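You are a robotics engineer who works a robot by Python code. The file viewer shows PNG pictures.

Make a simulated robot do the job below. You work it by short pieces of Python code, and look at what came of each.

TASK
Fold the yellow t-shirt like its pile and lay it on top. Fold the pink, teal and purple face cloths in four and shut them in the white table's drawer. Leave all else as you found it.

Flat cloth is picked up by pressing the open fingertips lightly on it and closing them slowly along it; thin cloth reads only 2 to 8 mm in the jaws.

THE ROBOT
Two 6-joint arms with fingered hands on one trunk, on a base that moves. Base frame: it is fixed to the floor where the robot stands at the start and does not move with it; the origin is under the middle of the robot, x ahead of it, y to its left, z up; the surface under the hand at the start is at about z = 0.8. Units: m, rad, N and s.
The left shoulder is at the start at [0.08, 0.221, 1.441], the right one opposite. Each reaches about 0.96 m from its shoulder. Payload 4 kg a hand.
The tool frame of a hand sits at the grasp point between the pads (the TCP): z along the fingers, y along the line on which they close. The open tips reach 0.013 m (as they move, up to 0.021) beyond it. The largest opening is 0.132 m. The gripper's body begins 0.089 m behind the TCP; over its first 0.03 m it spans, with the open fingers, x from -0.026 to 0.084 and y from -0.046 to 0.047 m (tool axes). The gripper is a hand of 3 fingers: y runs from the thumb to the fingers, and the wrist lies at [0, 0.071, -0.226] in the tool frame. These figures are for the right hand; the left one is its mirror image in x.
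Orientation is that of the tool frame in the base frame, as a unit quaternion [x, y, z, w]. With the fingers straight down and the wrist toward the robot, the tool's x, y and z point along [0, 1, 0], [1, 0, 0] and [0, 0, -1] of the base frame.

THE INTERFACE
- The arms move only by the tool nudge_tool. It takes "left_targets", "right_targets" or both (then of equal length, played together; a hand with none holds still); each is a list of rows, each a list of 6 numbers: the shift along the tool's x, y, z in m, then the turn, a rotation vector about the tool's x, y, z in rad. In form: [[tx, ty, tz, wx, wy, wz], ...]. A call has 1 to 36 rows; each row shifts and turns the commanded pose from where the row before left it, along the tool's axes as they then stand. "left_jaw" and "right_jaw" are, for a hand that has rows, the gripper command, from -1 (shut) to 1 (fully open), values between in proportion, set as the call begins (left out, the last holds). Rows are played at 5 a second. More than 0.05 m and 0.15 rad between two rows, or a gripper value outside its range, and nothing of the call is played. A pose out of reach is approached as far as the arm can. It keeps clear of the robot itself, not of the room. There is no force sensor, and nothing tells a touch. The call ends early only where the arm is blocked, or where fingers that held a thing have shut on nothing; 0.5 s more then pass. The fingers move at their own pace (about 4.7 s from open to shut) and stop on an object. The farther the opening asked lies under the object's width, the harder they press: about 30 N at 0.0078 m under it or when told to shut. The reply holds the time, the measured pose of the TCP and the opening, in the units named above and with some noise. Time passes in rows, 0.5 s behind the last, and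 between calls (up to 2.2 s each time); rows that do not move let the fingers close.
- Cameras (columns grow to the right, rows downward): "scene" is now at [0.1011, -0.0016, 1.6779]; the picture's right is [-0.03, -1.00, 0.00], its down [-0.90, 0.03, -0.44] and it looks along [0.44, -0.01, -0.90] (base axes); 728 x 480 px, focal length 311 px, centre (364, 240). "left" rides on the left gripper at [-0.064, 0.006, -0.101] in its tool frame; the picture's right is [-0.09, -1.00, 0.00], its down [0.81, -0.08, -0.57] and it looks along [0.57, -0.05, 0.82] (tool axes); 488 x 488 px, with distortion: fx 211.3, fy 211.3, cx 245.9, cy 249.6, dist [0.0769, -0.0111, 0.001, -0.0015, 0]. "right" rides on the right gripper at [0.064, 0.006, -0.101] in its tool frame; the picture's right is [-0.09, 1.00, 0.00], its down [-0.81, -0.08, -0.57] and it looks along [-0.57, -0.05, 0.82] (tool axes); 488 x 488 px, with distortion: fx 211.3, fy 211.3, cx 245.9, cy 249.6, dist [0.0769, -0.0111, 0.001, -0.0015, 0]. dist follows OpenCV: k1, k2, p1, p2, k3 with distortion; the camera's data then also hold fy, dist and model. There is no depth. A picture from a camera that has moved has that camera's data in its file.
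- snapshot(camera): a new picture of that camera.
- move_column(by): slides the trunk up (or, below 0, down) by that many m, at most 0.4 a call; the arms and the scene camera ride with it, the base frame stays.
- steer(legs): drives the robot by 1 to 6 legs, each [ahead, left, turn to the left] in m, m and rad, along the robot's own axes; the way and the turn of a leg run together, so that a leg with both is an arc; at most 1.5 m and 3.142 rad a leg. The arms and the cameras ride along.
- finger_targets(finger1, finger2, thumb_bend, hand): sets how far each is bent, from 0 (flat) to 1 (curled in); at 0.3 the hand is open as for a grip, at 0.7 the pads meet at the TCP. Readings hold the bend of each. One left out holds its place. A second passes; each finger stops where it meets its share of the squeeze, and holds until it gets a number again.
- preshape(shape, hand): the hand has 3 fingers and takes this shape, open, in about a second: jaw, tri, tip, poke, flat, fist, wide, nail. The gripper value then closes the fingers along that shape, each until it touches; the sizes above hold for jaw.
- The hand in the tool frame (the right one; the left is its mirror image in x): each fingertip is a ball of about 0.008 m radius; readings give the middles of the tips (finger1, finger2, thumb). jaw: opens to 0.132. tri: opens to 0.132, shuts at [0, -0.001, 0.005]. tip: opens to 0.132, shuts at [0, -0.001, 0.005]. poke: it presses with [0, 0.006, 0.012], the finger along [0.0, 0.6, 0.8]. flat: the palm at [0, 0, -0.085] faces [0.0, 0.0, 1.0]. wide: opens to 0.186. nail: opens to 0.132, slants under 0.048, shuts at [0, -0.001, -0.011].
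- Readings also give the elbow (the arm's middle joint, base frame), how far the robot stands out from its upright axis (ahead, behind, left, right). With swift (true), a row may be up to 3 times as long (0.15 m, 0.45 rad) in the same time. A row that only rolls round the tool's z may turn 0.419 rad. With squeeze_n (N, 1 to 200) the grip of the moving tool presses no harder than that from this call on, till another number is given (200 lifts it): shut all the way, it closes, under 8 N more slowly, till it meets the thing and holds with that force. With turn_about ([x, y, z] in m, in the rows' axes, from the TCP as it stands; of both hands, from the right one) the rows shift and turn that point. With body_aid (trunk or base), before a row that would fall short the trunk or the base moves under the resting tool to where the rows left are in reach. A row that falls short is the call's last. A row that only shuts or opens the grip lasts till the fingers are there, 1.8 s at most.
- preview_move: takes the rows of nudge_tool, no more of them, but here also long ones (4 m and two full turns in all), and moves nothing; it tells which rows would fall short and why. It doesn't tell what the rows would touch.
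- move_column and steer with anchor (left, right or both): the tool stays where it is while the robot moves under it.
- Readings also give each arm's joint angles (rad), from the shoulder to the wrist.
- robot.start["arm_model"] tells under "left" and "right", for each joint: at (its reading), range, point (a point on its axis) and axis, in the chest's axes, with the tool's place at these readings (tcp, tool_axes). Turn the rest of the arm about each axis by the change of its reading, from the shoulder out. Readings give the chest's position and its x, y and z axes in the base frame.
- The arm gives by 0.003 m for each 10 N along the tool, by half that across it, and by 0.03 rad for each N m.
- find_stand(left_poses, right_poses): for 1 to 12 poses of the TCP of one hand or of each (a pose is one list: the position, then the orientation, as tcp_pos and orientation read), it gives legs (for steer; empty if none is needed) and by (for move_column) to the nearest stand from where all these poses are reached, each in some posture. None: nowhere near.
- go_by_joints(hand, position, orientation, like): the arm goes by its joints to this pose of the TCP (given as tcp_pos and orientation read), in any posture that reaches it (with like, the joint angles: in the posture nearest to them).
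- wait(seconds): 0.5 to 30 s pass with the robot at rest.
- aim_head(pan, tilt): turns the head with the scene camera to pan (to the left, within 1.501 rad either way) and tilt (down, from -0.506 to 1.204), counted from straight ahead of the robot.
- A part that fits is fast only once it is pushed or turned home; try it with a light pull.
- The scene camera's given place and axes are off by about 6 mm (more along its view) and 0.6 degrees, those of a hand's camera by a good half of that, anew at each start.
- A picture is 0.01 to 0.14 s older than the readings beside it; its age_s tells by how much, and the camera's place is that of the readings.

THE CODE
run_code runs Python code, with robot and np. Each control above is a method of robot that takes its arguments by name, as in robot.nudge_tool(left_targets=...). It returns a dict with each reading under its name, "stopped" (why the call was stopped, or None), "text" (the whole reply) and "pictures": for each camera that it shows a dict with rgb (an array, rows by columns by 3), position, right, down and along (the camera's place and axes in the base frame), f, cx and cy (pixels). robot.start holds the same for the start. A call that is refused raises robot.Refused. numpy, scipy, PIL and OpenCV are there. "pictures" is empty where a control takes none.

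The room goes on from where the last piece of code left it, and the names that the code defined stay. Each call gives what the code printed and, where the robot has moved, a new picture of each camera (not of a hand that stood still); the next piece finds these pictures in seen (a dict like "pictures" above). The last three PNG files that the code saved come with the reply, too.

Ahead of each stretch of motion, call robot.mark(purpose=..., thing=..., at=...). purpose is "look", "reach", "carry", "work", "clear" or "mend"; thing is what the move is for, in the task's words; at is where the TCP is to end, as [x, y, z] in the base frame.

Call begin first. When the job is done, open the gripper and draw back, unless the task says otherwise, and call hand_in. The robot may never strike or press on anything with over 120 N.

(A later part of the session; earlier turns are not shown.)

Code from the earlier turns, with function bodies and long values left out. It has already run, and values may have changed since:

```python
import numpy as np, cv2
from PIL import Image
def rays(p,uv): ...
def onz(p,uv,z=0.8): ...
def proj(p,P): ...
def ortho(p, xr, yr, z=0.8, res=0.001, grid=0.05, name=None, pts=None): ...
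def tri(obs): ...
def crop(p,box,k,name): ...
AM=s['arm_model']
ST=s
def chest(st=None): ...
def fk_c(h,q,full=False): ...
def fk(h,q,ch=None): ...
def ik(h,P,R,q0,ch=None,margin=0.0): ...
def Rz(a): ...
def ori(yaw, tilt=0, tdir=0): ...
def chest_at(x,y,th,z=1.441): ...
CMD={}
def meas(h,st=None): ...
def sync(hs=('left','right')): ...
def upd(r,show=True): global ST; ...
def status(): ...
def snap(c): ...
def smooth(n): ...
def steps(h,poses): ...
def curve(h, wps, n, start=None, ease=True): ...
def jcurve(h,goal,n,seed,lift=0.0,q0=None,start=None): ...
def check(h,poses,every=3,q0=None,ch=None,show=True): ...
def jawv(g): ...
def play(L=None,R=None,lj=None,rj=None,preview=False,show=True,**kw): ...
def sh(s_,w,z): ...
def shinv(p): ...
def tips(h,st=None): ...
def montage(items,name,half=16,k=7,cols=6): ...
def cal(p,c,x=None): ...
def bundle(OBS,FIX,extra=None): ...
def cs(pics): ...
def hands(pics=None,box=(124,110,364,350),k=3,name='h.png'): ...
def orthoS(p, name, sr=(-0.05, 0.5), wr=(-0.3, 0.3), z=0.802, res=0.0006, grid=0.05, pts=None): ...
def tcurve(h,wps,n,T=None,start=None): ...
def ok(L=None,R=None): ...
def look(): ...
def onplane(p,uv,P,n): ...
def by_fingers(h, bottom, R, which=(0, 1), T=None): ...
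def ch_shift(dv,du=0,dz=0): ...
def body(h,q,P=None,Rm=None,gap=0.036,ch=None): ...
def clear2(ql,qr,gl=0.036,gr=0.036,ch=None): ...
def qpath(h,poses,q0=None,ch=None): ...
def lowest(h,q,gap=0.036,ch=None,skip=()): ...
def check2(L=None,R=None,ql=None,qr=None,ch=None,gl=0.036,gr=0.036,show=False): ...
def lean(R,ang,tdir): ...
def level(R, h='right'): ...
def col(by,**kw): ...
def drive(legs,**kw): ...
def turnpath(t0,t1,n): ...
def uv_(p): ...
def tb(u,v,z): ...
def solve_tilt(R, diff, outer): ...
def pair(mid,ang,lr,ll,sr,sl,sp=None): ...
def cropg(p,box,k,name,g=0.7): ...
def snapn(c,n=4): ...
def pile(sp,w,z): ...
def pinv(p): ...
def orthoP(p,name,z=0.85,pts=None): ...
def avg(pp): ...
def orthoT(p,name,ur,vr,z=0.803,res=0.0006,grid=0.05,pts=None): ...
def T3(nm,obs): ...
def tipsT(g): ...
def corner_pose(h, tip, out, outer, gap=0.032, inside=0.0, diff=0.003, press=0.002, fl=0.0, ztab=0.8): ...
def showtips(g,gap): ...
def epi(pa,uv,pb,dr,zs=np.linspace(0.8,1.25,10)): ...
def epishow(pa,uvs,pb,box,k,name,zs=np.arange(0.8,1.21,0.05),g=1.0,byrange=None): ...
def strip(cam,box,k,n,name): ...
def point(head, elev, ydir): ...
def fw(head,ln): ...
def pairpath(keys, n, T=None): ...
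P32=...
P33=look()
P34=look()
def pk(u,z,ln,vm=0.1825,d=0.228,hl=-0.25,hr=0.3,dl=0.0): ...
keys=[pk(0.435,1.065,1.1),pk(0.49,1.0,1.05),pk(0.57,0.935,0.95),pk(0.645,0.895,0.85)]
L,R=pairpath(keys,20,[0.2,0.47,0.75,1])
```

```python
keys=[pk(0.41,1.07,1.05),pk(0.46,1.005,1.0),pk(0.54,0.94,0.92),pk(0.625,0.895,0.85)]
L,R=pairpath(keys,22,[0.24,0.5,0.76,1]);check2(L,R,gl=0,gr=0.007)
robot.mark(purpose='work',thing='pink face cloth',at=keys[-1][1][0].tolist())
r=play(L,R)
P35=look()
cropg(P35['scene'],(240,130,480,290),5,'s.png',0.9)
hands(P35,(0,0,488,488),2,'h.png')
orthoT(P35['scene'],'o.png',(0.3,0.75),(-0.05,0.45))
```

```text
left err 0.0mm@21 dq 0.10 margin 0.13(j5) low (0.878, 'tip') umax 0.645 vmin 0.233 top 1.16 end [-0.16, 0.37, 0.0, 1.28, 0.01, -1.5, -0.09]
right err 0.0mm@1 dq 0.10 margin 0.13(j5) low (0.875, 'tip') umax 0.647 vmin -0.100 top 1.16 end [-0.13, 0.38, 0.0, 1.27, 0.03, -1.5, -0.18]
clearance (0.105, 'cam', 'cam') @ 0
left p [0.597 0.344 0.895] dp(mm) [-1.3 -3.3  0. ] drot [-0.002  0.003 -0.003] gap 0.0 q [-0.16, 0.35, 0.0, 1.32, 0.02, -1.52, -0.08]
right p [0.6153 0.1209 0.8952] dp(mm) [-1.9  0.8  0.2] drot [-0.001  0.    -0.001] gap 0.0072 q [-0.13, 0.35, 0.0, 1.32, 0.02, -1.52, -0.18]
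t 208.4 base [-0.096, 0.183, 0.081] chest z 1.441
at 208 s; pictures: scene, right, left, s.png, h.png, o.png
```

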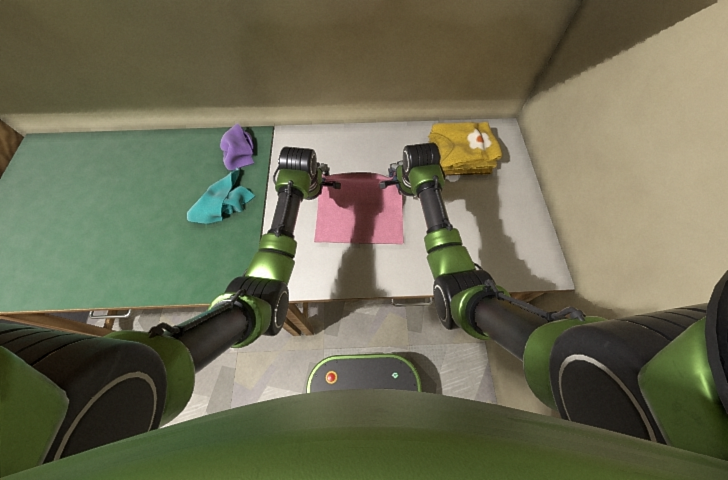

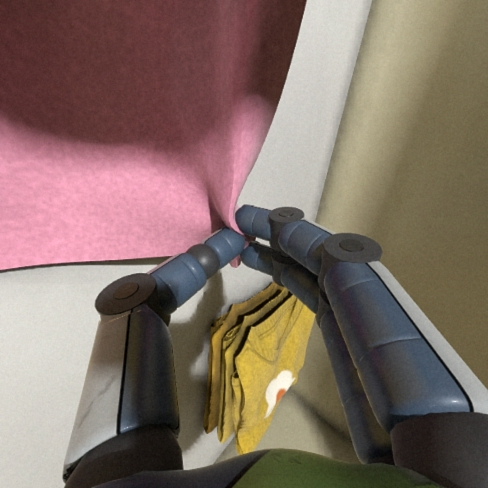

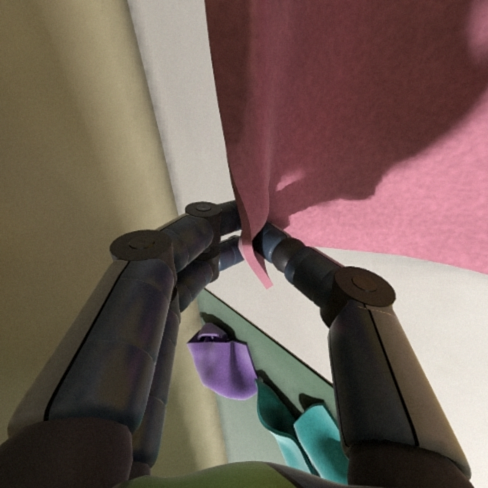

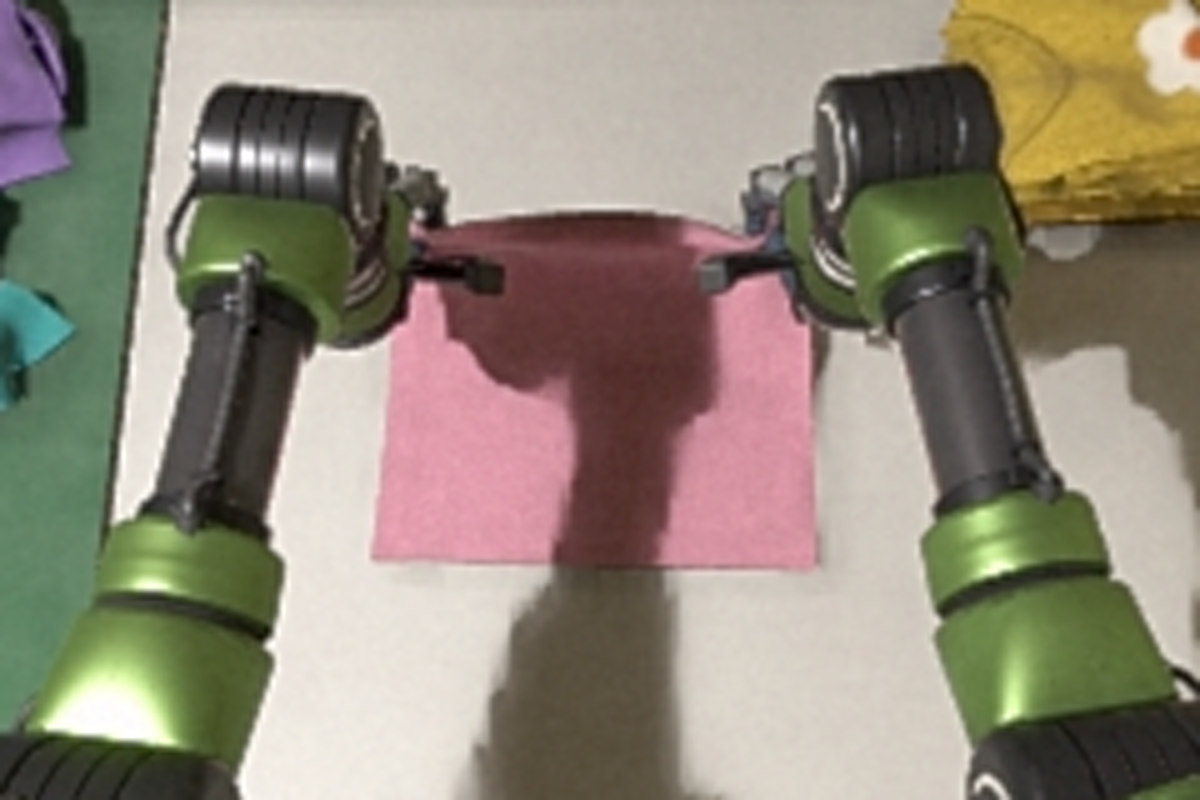

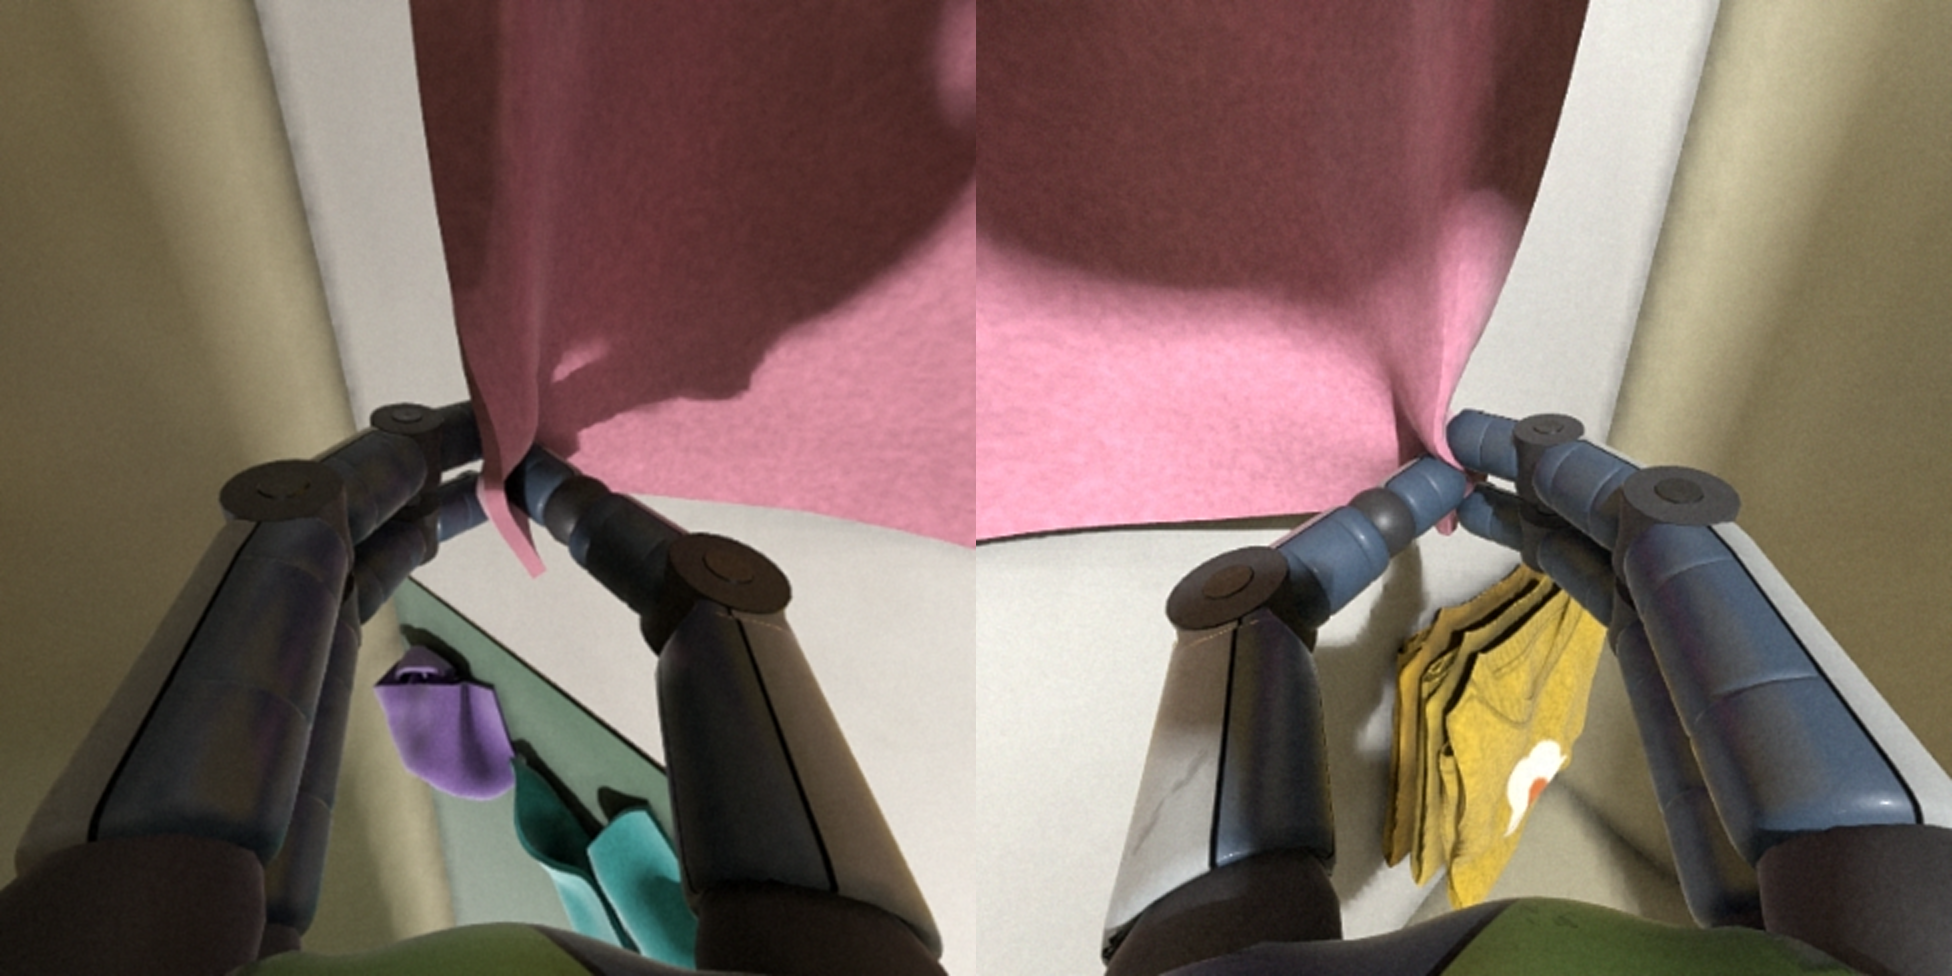

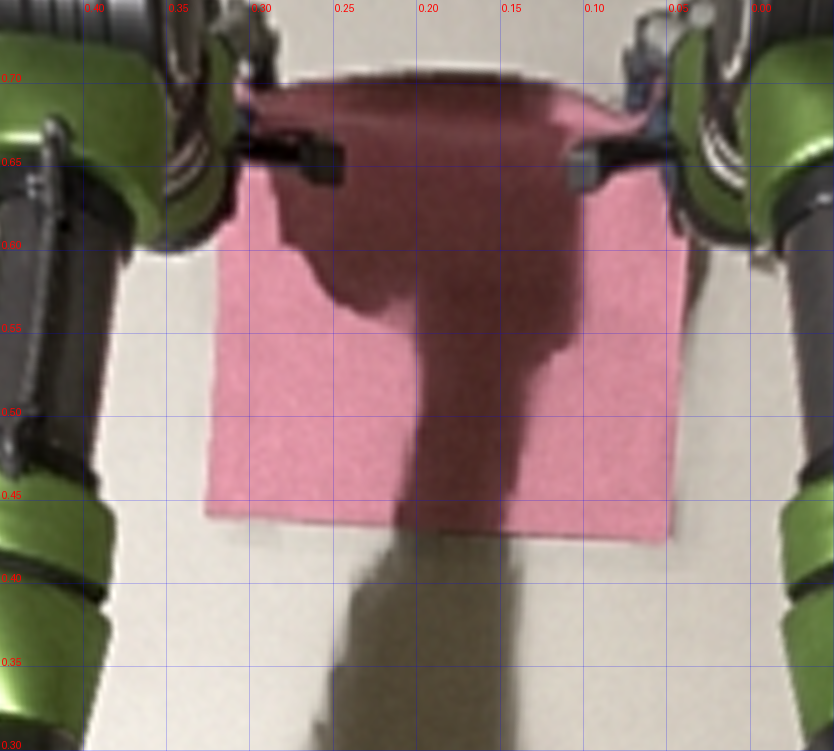

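```python
def intool(h,p,uv,ax,vals):
    P,R=meas(h);o=R.T@(np.array(p['position'])-P);d=R.T@rays(p,[uv])[0]
    return [np.round(o+d*(x-o[ax])/d[ax],4).tolist() for x in vals]
print('L corner',intool('left',P35['left'],(270,288),0,[0.02,0.03,0.04]))
print('L edge',intool('left',P35['left'],(240,240),0,[0.0,0.01,0.02]))
print('R corner',intool('right',P35['right'],(235.5,266.5),0,[-0.01,-0.02,-0.03]))
hands(P35,(190,180,310,300),8,'h.png')
A=onz(P35['scene'],[(240+373/5-.5,130+560/5-.5),(240+817/5-.5,130+568/5-.5)],0.803);print([uv_(a) for a in A])
print(ST['left_fingertips'],ST['right_fingertips'])
```

```text
L corner [[0.02, -0.0117, -0.0166], [0.03, -0.0142, -0.0066], [0.04, -0.0167, 0.0035]]
L edge [[0.0, 0.0063, -0.0025], [0.01, 0.0059, 0.0132], [0.02, 0.0056, 0.0289]]
R corner [[-0.01, -0.0116, -0.0102], [-0.02, -0.0134, 0.002], [-0.03, -0.0152, 0.0142]]
[array([0.441, 0.326, 0.803]), array([0.426, 0.049, 0.803])]
[[-0.0118, 0.006, 0.0061], [0.0118, 0.0057, 0.0064], [0.0004, -0.0081, 0.0045]] [[0.0119, -0.0039, 0.0036], [-0.0125, -0.0027, 0.0021], [-0.0001, -0.015, 0.0009]]
at 208 s; pictures: h.png
```

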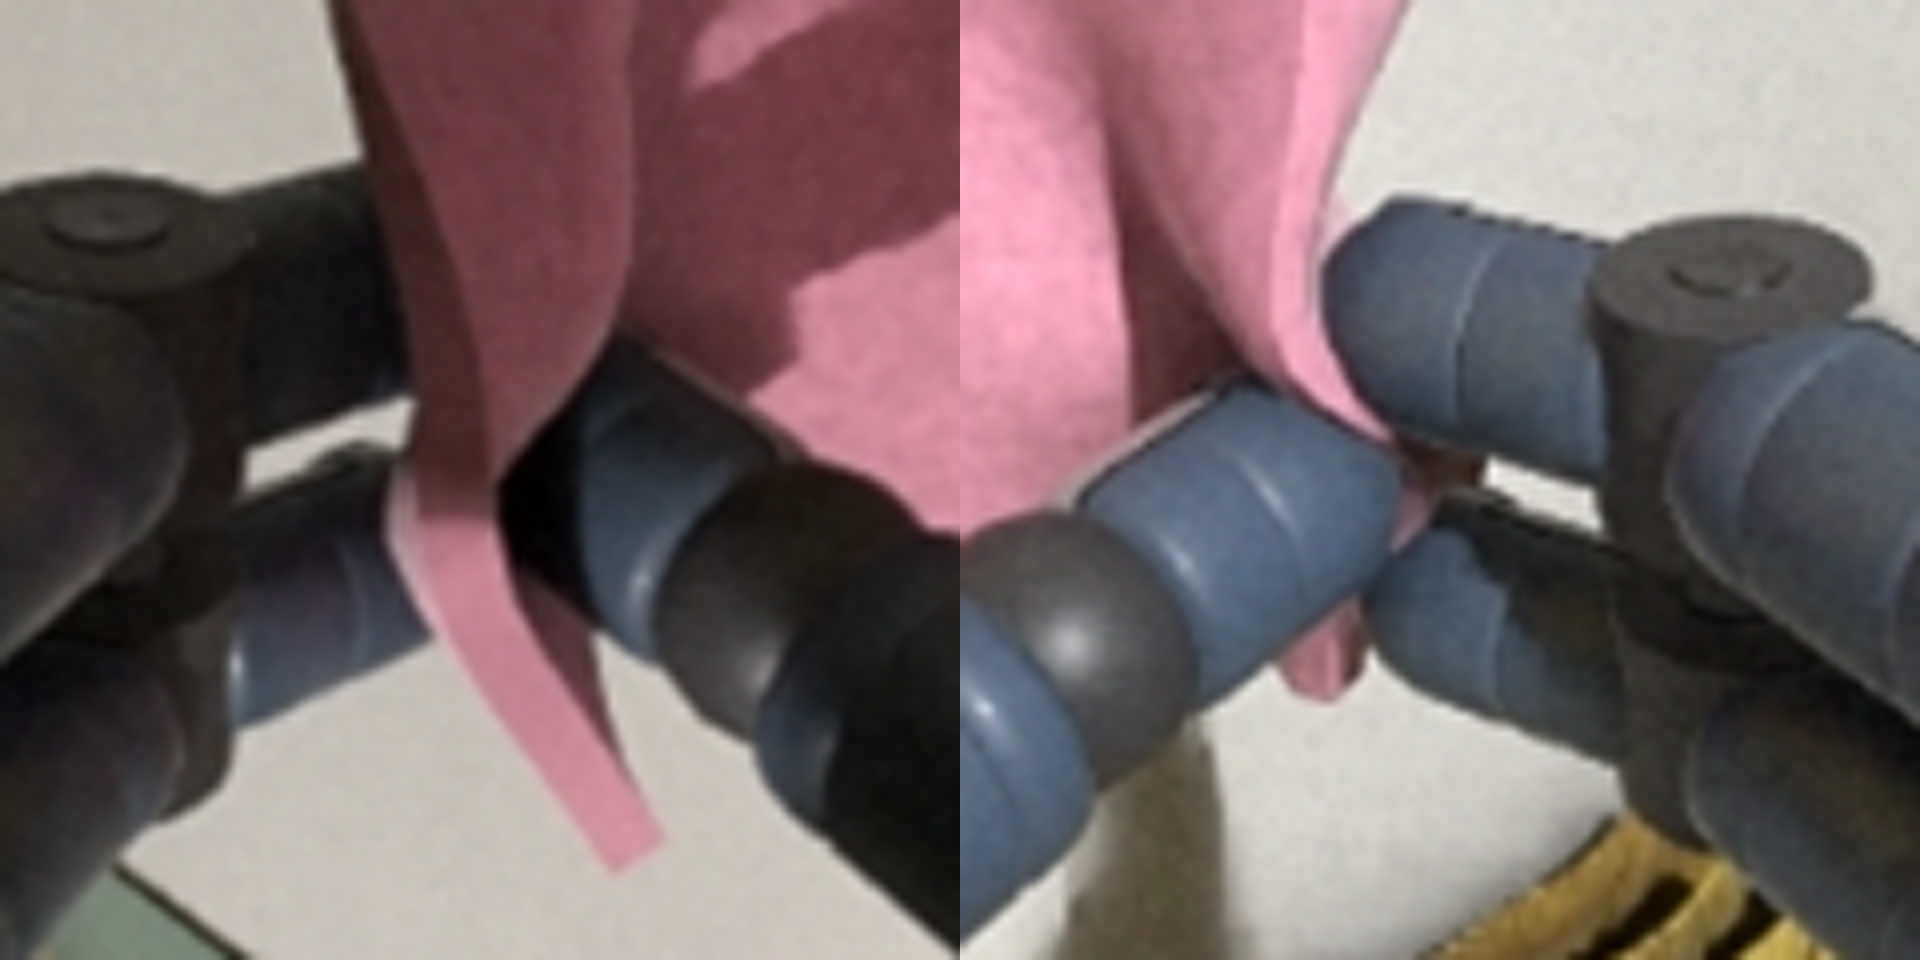

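```python
def pk2(ul,vl,ur,vr,z,ln,hl=-0.25,hr=0.3): return ((tb(ul,vl,z),fw(hl,ln)),(tb(ur,vr,z+0.003),fw(hr,ln)))
keys=[pk2(0.55,0.297,0.545,0.070,0.892,0.85),pk2(0.49,0.299,0.482,0.072,0.865,0.9),pk2(0.460,0.300,0.450,0.073,0.834,0.92)]
L,R=pairpath(keys,16,[0.4,0.75,1]);check2(L,R,gl=0,gr=0.007)
robot.mark(purpose='work',thing='pink face cloth',at=keys[-1][1][0].tolist())
r=play(L,R)
P36=look()
cropg(P36['scene'],(240,150,480,310),5,'s.png',0.9)
hands(P36,(0,0,488,488),2,'h.png')
orthoT(P36['scene'],'o.png',(0.3,0.75),(-0.05,0.45))
```

```text
left err 0.0mm@0 dq 0.06 margin 0.43(j5) low (0.816, 'finger') umax 0.642 vmin 0.233 top 1.16 end [-0.22, -0.11, 0.0, 1.68, 0.0, -1.35, -0.02]
right err 0.0mm@15 dq 0.06 margin 0.42(j5) low (0.817, 'finger') umax 0.645 vmin -0.101 top 1.15 end [-0.2, -0.14, 0.0, 1.71, 0.02, -1.36, -0.11]
clearance (0.104, 'cam', 'cam') @ 3
left p [0.4326 0.3339 0.8341] dp(mm) [-0.9 -3.2  0.1] drot [-0.006  0.006 -0.004] gap 0.0 q [-0.23, -0.12, 0.0, 1.7, 0.01, -1.36, -0.02]
right p [0.4404 0.1098 0.8377] dp(mm) [-2.  -0.3  0.7] drot [-0.003  0.008  0.002] gap 0.0072 q [-0.2, -0.14, 0.0, 1.73, 0.02, -1.38, -0.11]
t 212.2 base [-0.0959, 0.183, 0.081] chest z 1.441
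at 212 s; pictures: scene, right, left, s.png, h.png, o.png
```

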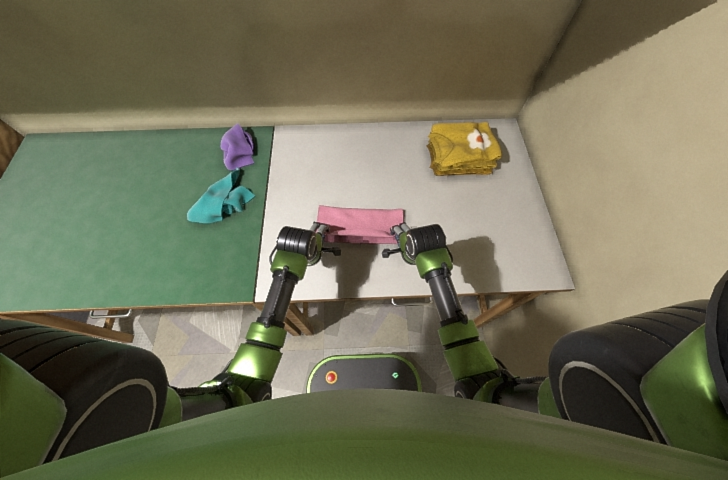

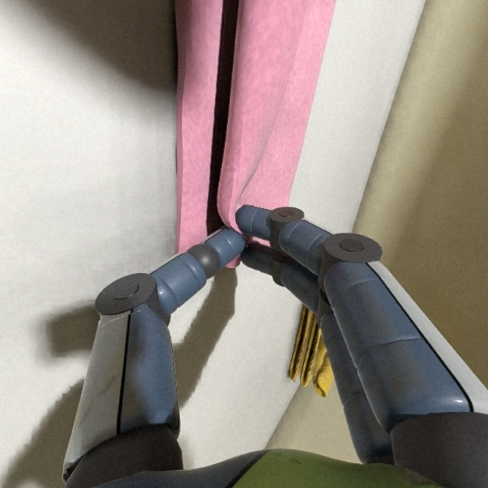

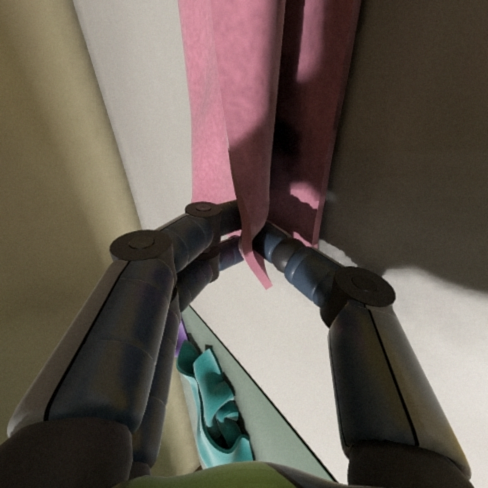

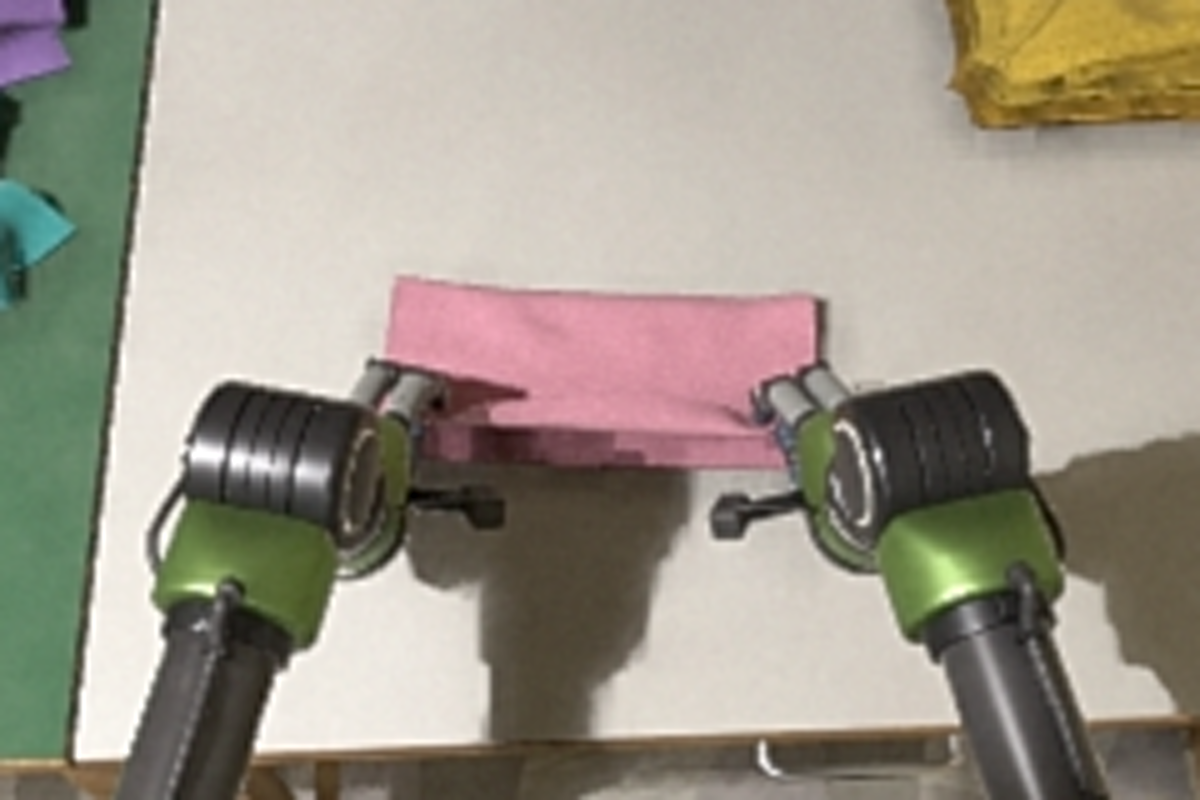

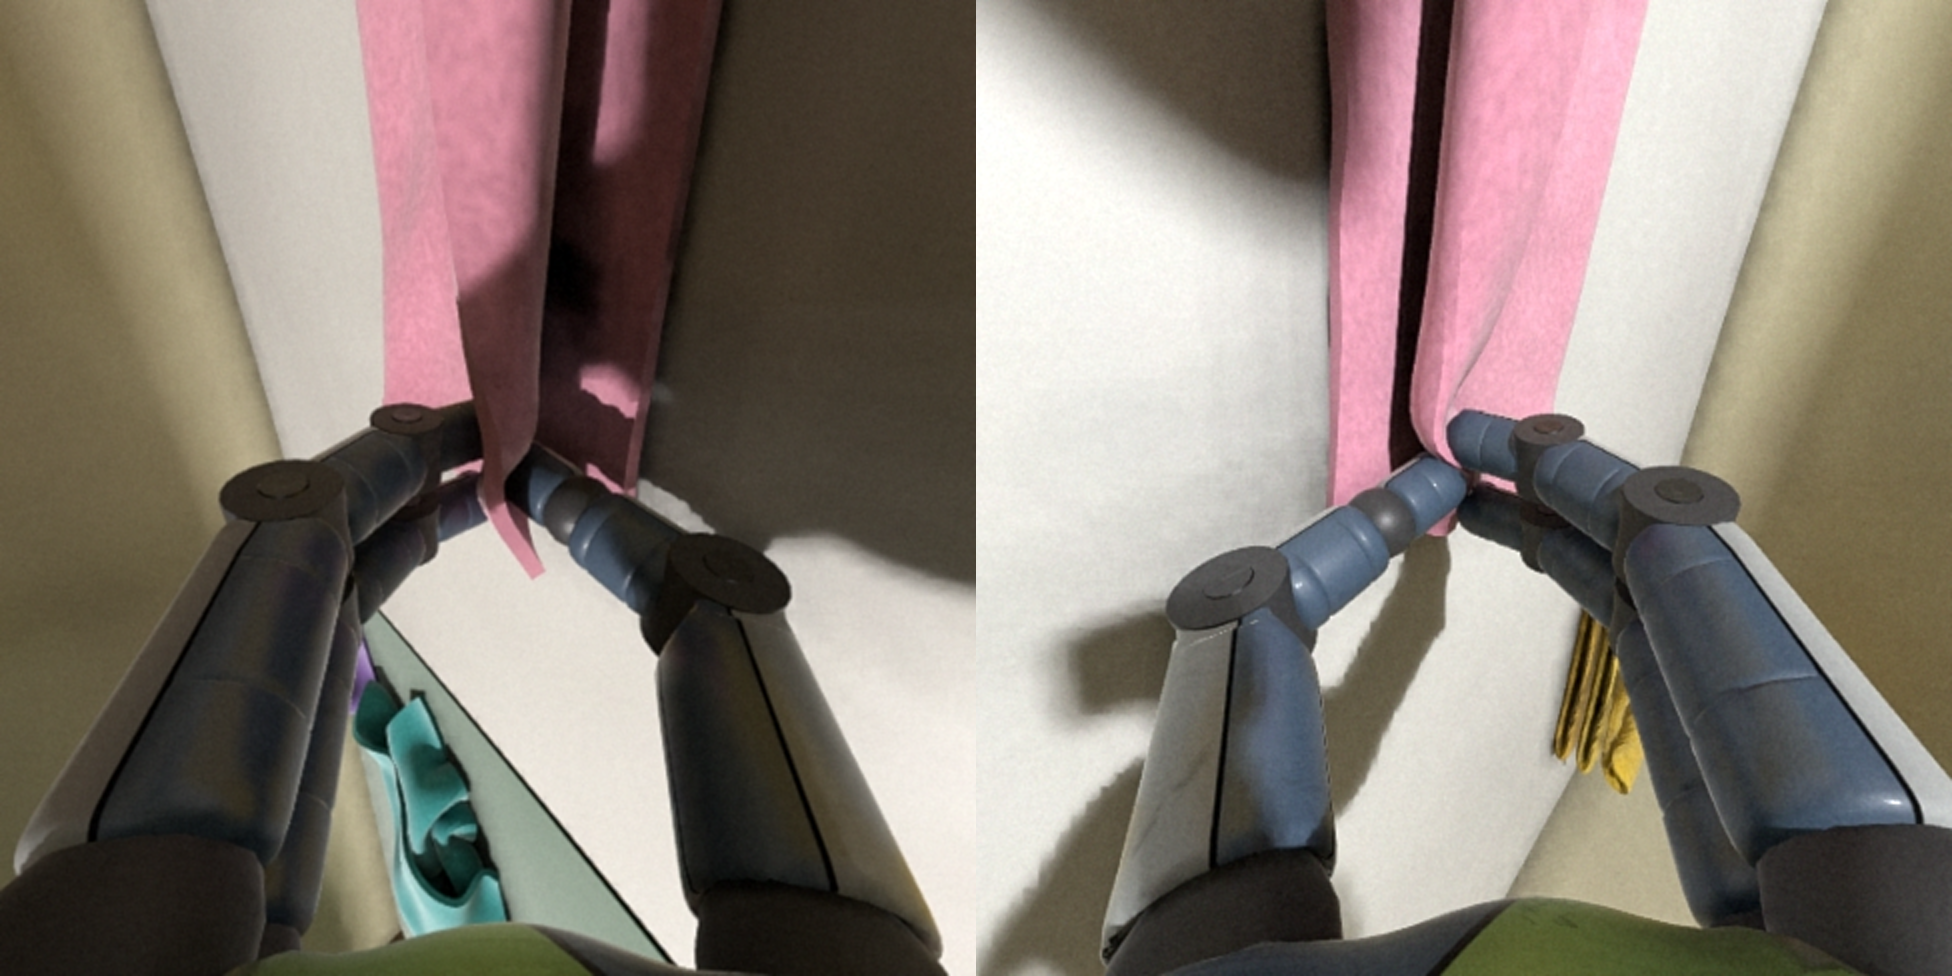

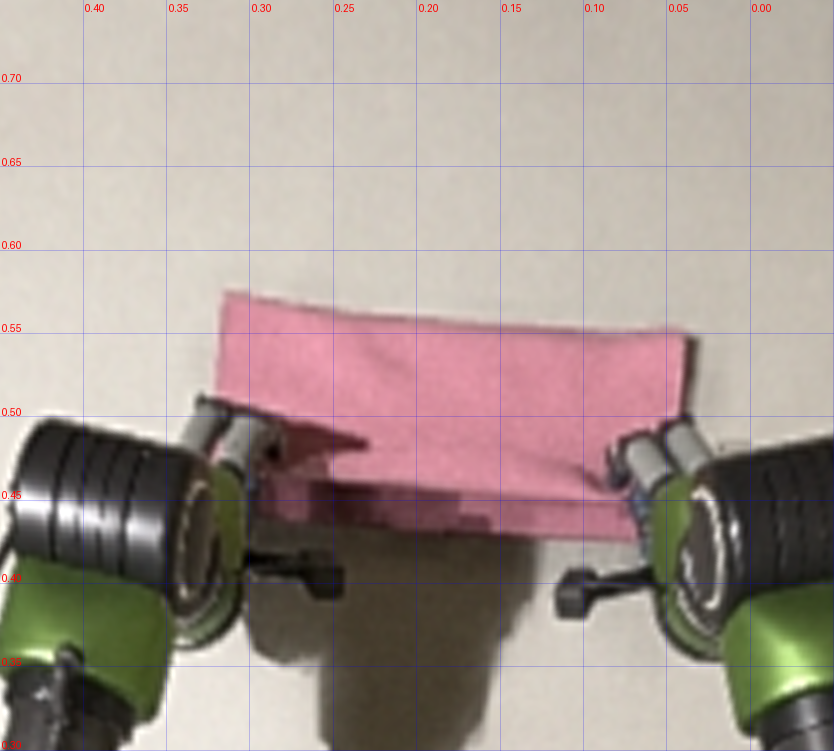

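```python
keys=[pk2(0.495,0.299,0.50,0.072,0.868,0.92),pk2(0.54,0.298,0.555,0.071,0.882,0.95),pk2(0.50,0.299,0.515,0.072,0.868,1.0),pk2(0.465,0.300,0.476,0.072,0.834,1.02)]
L,R=pairpath(keys,16,[0.25,0.5,0.75,1]);check2(L,R,gl=0,gr=0.007)
robot.mark(purpose='mend',thing='pink face cloth',at=keys[-1][1][0].tolist())
r=play(L,R)
P37=look()
cropg(P37['scene'],(280,170,440,270),8,'s.png',0.9)
hands(P37,(0,0,488,488),2,'h.png')
orthoT(P37['scene'],'o.png',(0.35,0.65),(-0.02,0.40),z=0.812,res=0.0004)
```

```text
left err 0.0mm@15 dq 0.05 margin 0.56(j5) low (0.81, 'finger') umax 0.559 vmin 0.236 top 0.00 end [-0.22, -0.14, 0.0, 1.67, 0.01, -1.21, -0.03]
right err 0.0mm@15 dq 0.05 margin 0.55(j5) low (0.812, 'finger') umax 0.577 vmin -0.100 top 0.95 end [-0.17, -0.11, 0.0, 1.64, 0.04, -1.22, -0.14]
clearance (0.107, 'cam', 'cam') @ 0
left p [0.4378 0.3347 0.8345] dp(mm) [-0.7 -2.8  0.5] drot [-0.006  0.009 -0.004] gap 0.0 q [-0.22, -0.15, 0.0, 1.68, 0.02, -1.22, -0.02]
right p [0.4669 0.1111 0.8376] dp(mm) [-1.5 -0.1  0.6] drot [-0.005  0.007 -0.   ] gap 0.0072 q [-0.18, -0.12, 0.0, 1.66, 0.04, -1.23, -0.14]
t 215.8 base [-0.0959, 0.183, 0.081] chest z 1.441
at 216 s; pictures: scene, right, left, s.png, h.png, o.png
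```

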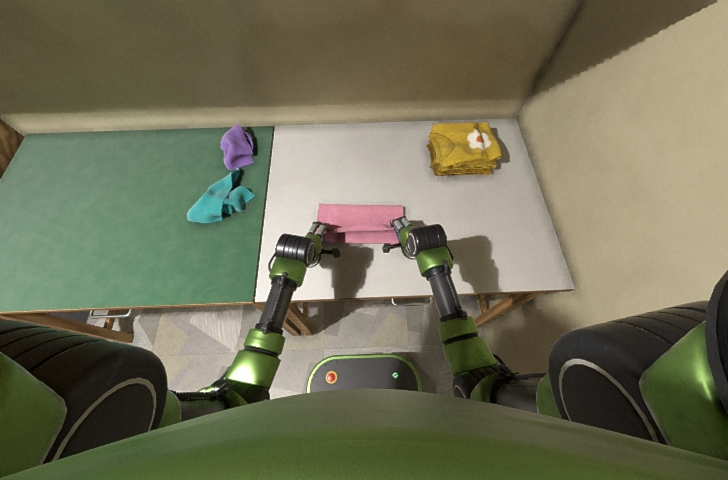

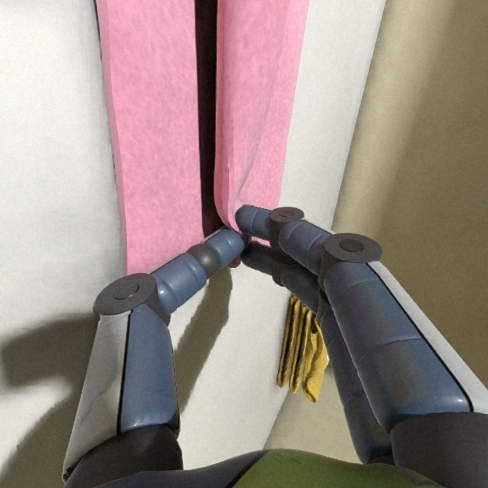

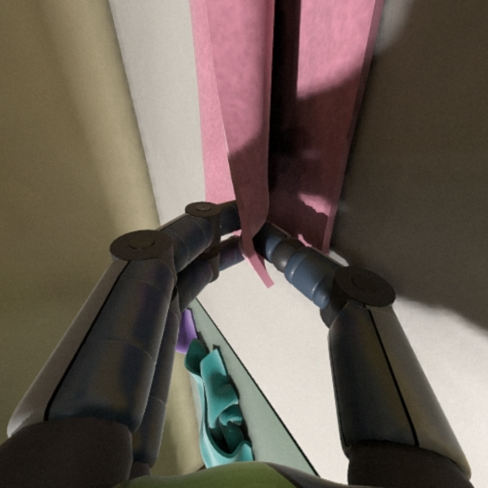

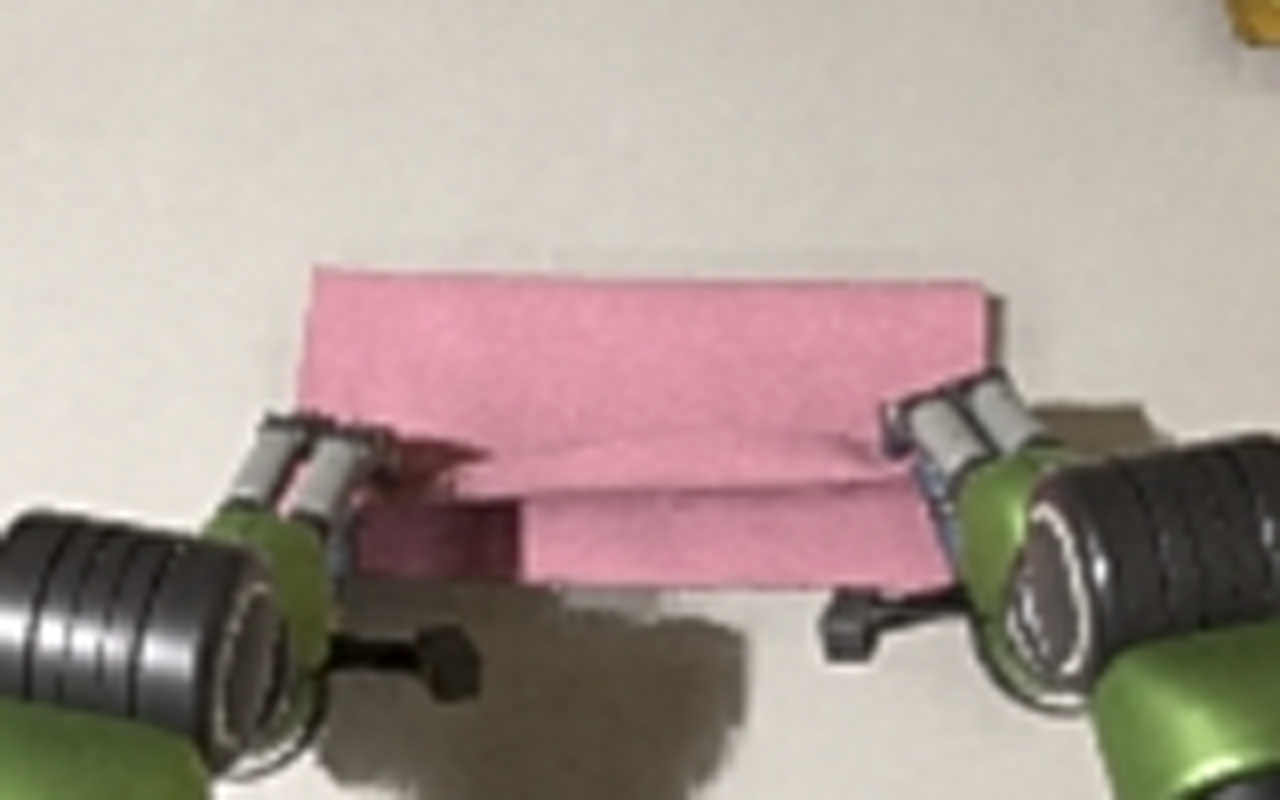

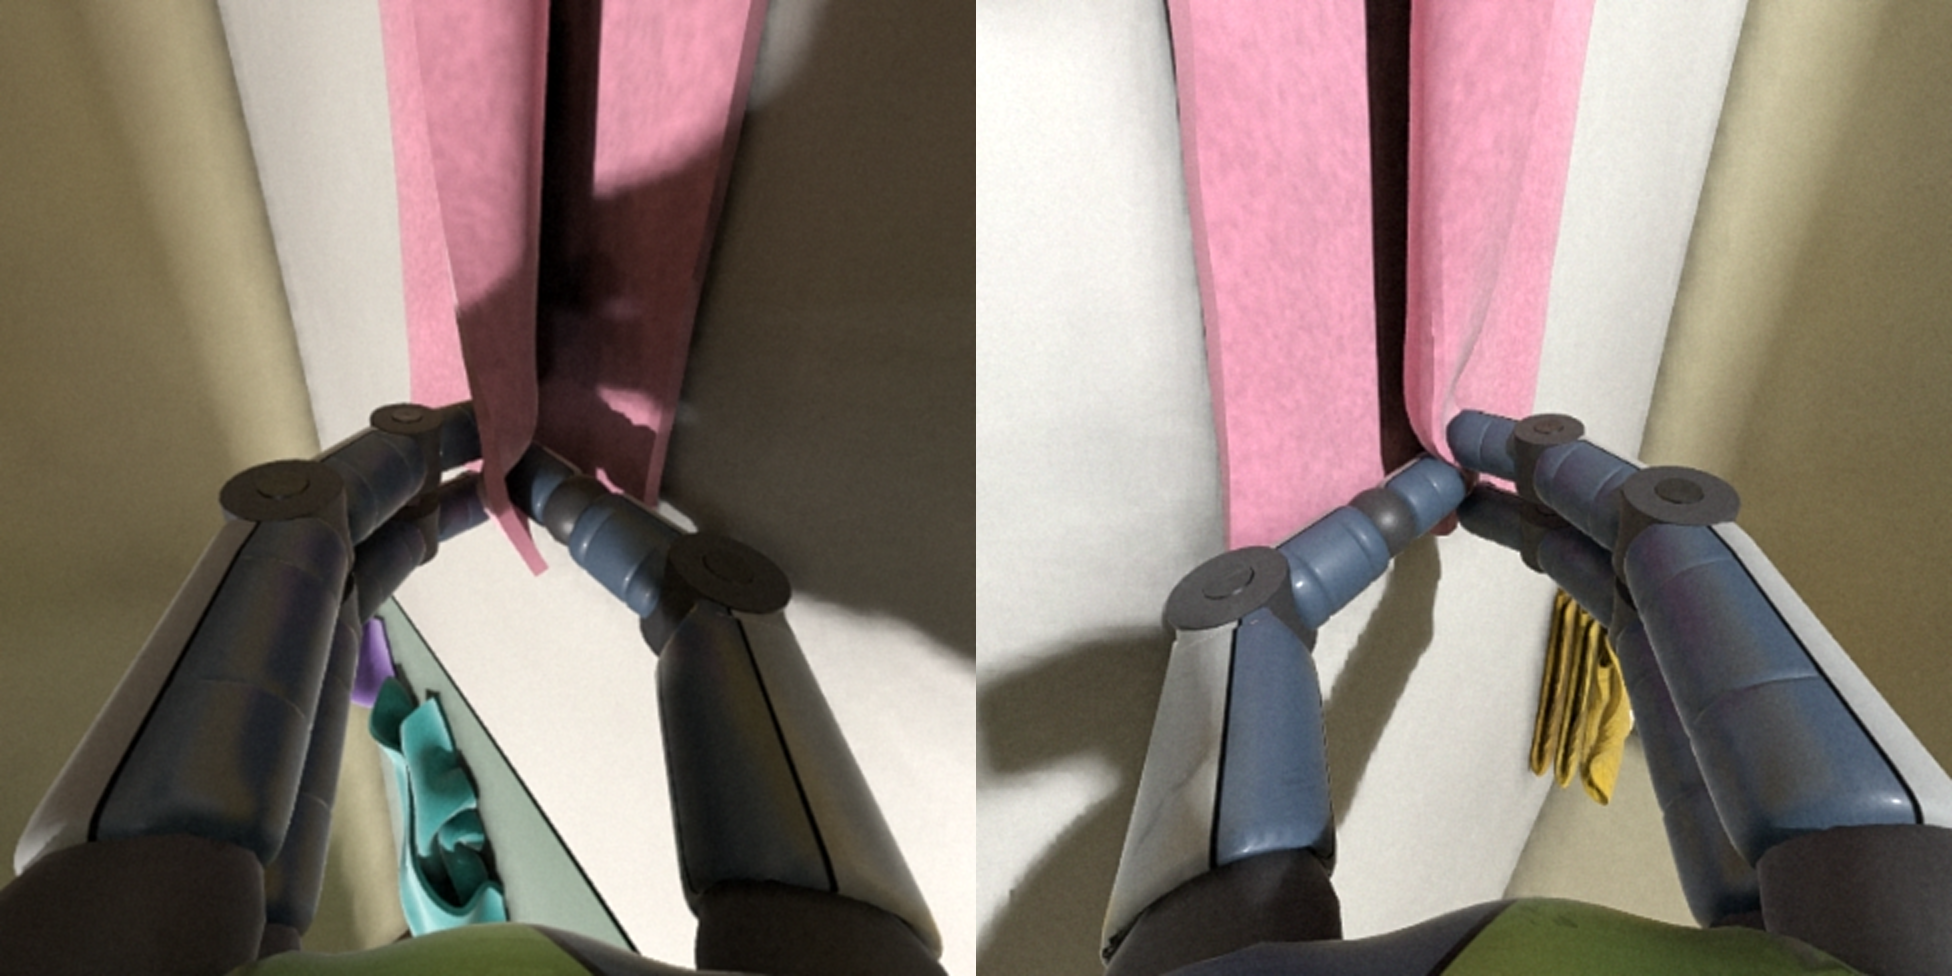

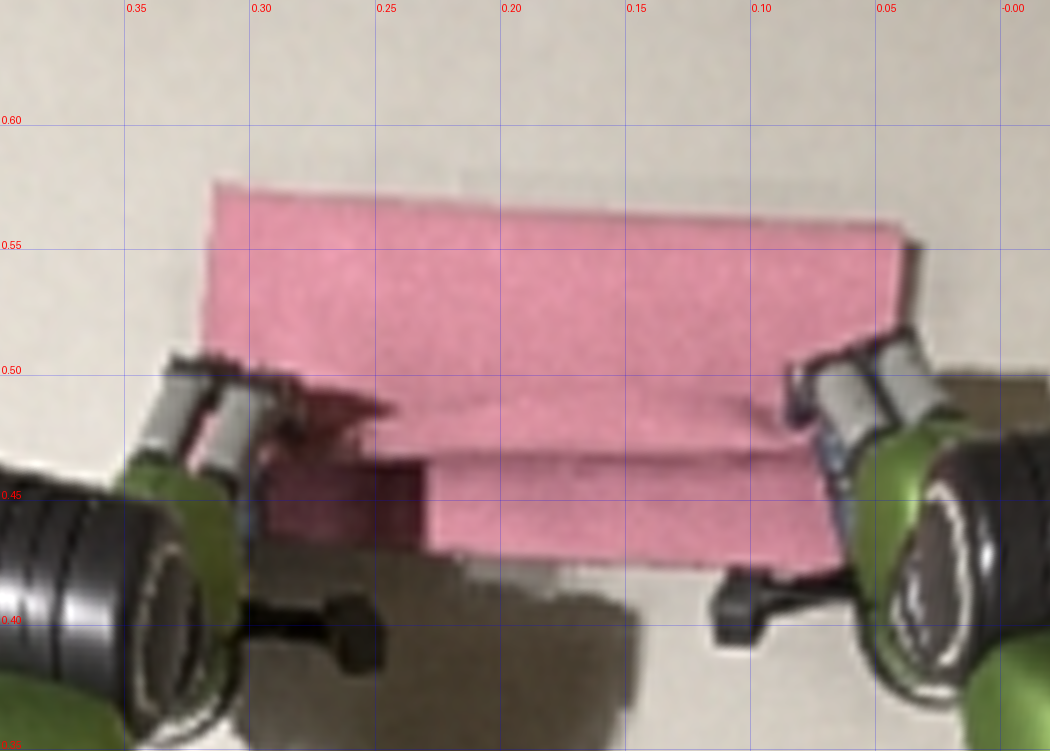

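```python
keys=[pk2(0.463,0.301,0.473,0.071,0.838,0.92),pk2(0.458,0.303,0.466,0.069,0.839,0.9),pk2(0.425,0.318,0.425,0.055,0.845,0.88)]
L,R=pairpath(keys,12,[0.3,0.45,1]);check2(L,R,gl=0.03,gr=0.03)
robot.mark(purpose='clear',thing='pink face cloth',at=keys[-1][1][0].tolist())
r=play(L,R,lj=0.034,rj=0.034)
P38=look()
cropg(P38['scene'],(280,170,440,270),8,'s.png',0.9)
hands(P38,(0,0,488,488),2,'h.png')
orthoT(P38['scene'],'o.png',(0.35,0.65),(-0.02,0.40),z=0.808,res=0.0004)
```

```text
left err 0.0mm@0 dq 0.06 margin 0.57(j5) low (0.804, 'finger') umax 0.492 vmin 0.238 top 0.00 end [-0.19, -0.19, 0.0, 1.81, 0.01, -1.43, -0.05]
right err 0.0mm@0 dq 0.06 margin 0.56(j5) low (0.807, 'finger') umax 0.503 vmin -0.100 top 0.00 end [-0.16, -0.19, 0.0, 1.81, 0.03, -1.44, -0.15]
clearance (0.11, 'cam', 'cam') @ 3
left p [0.3964 0.3486 0.8462] dp(mm) [-0.8 -3.5  1.2] drot [-0.001  0.01  -0.003] gap 0.0338 q [-0.2, -0.2, 0.0, 1.82, 0.01, -1.45, -0.04]
right p [0.4174 0.0879 0.8484] dp(mm) [-1.6 -2.1  0.4] drot [ 0.001 -0.003 -0.003] gap 0.0346 q [-0.16, -0.2, 0.0, 1.83, 0.03, -1.44, -0.15]
t 219.3 base [-0.0959, 0.183, 0.081] chest z 1.441
at 219 s; pictures: scene, right, left, s.png, h.png, o.png
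```

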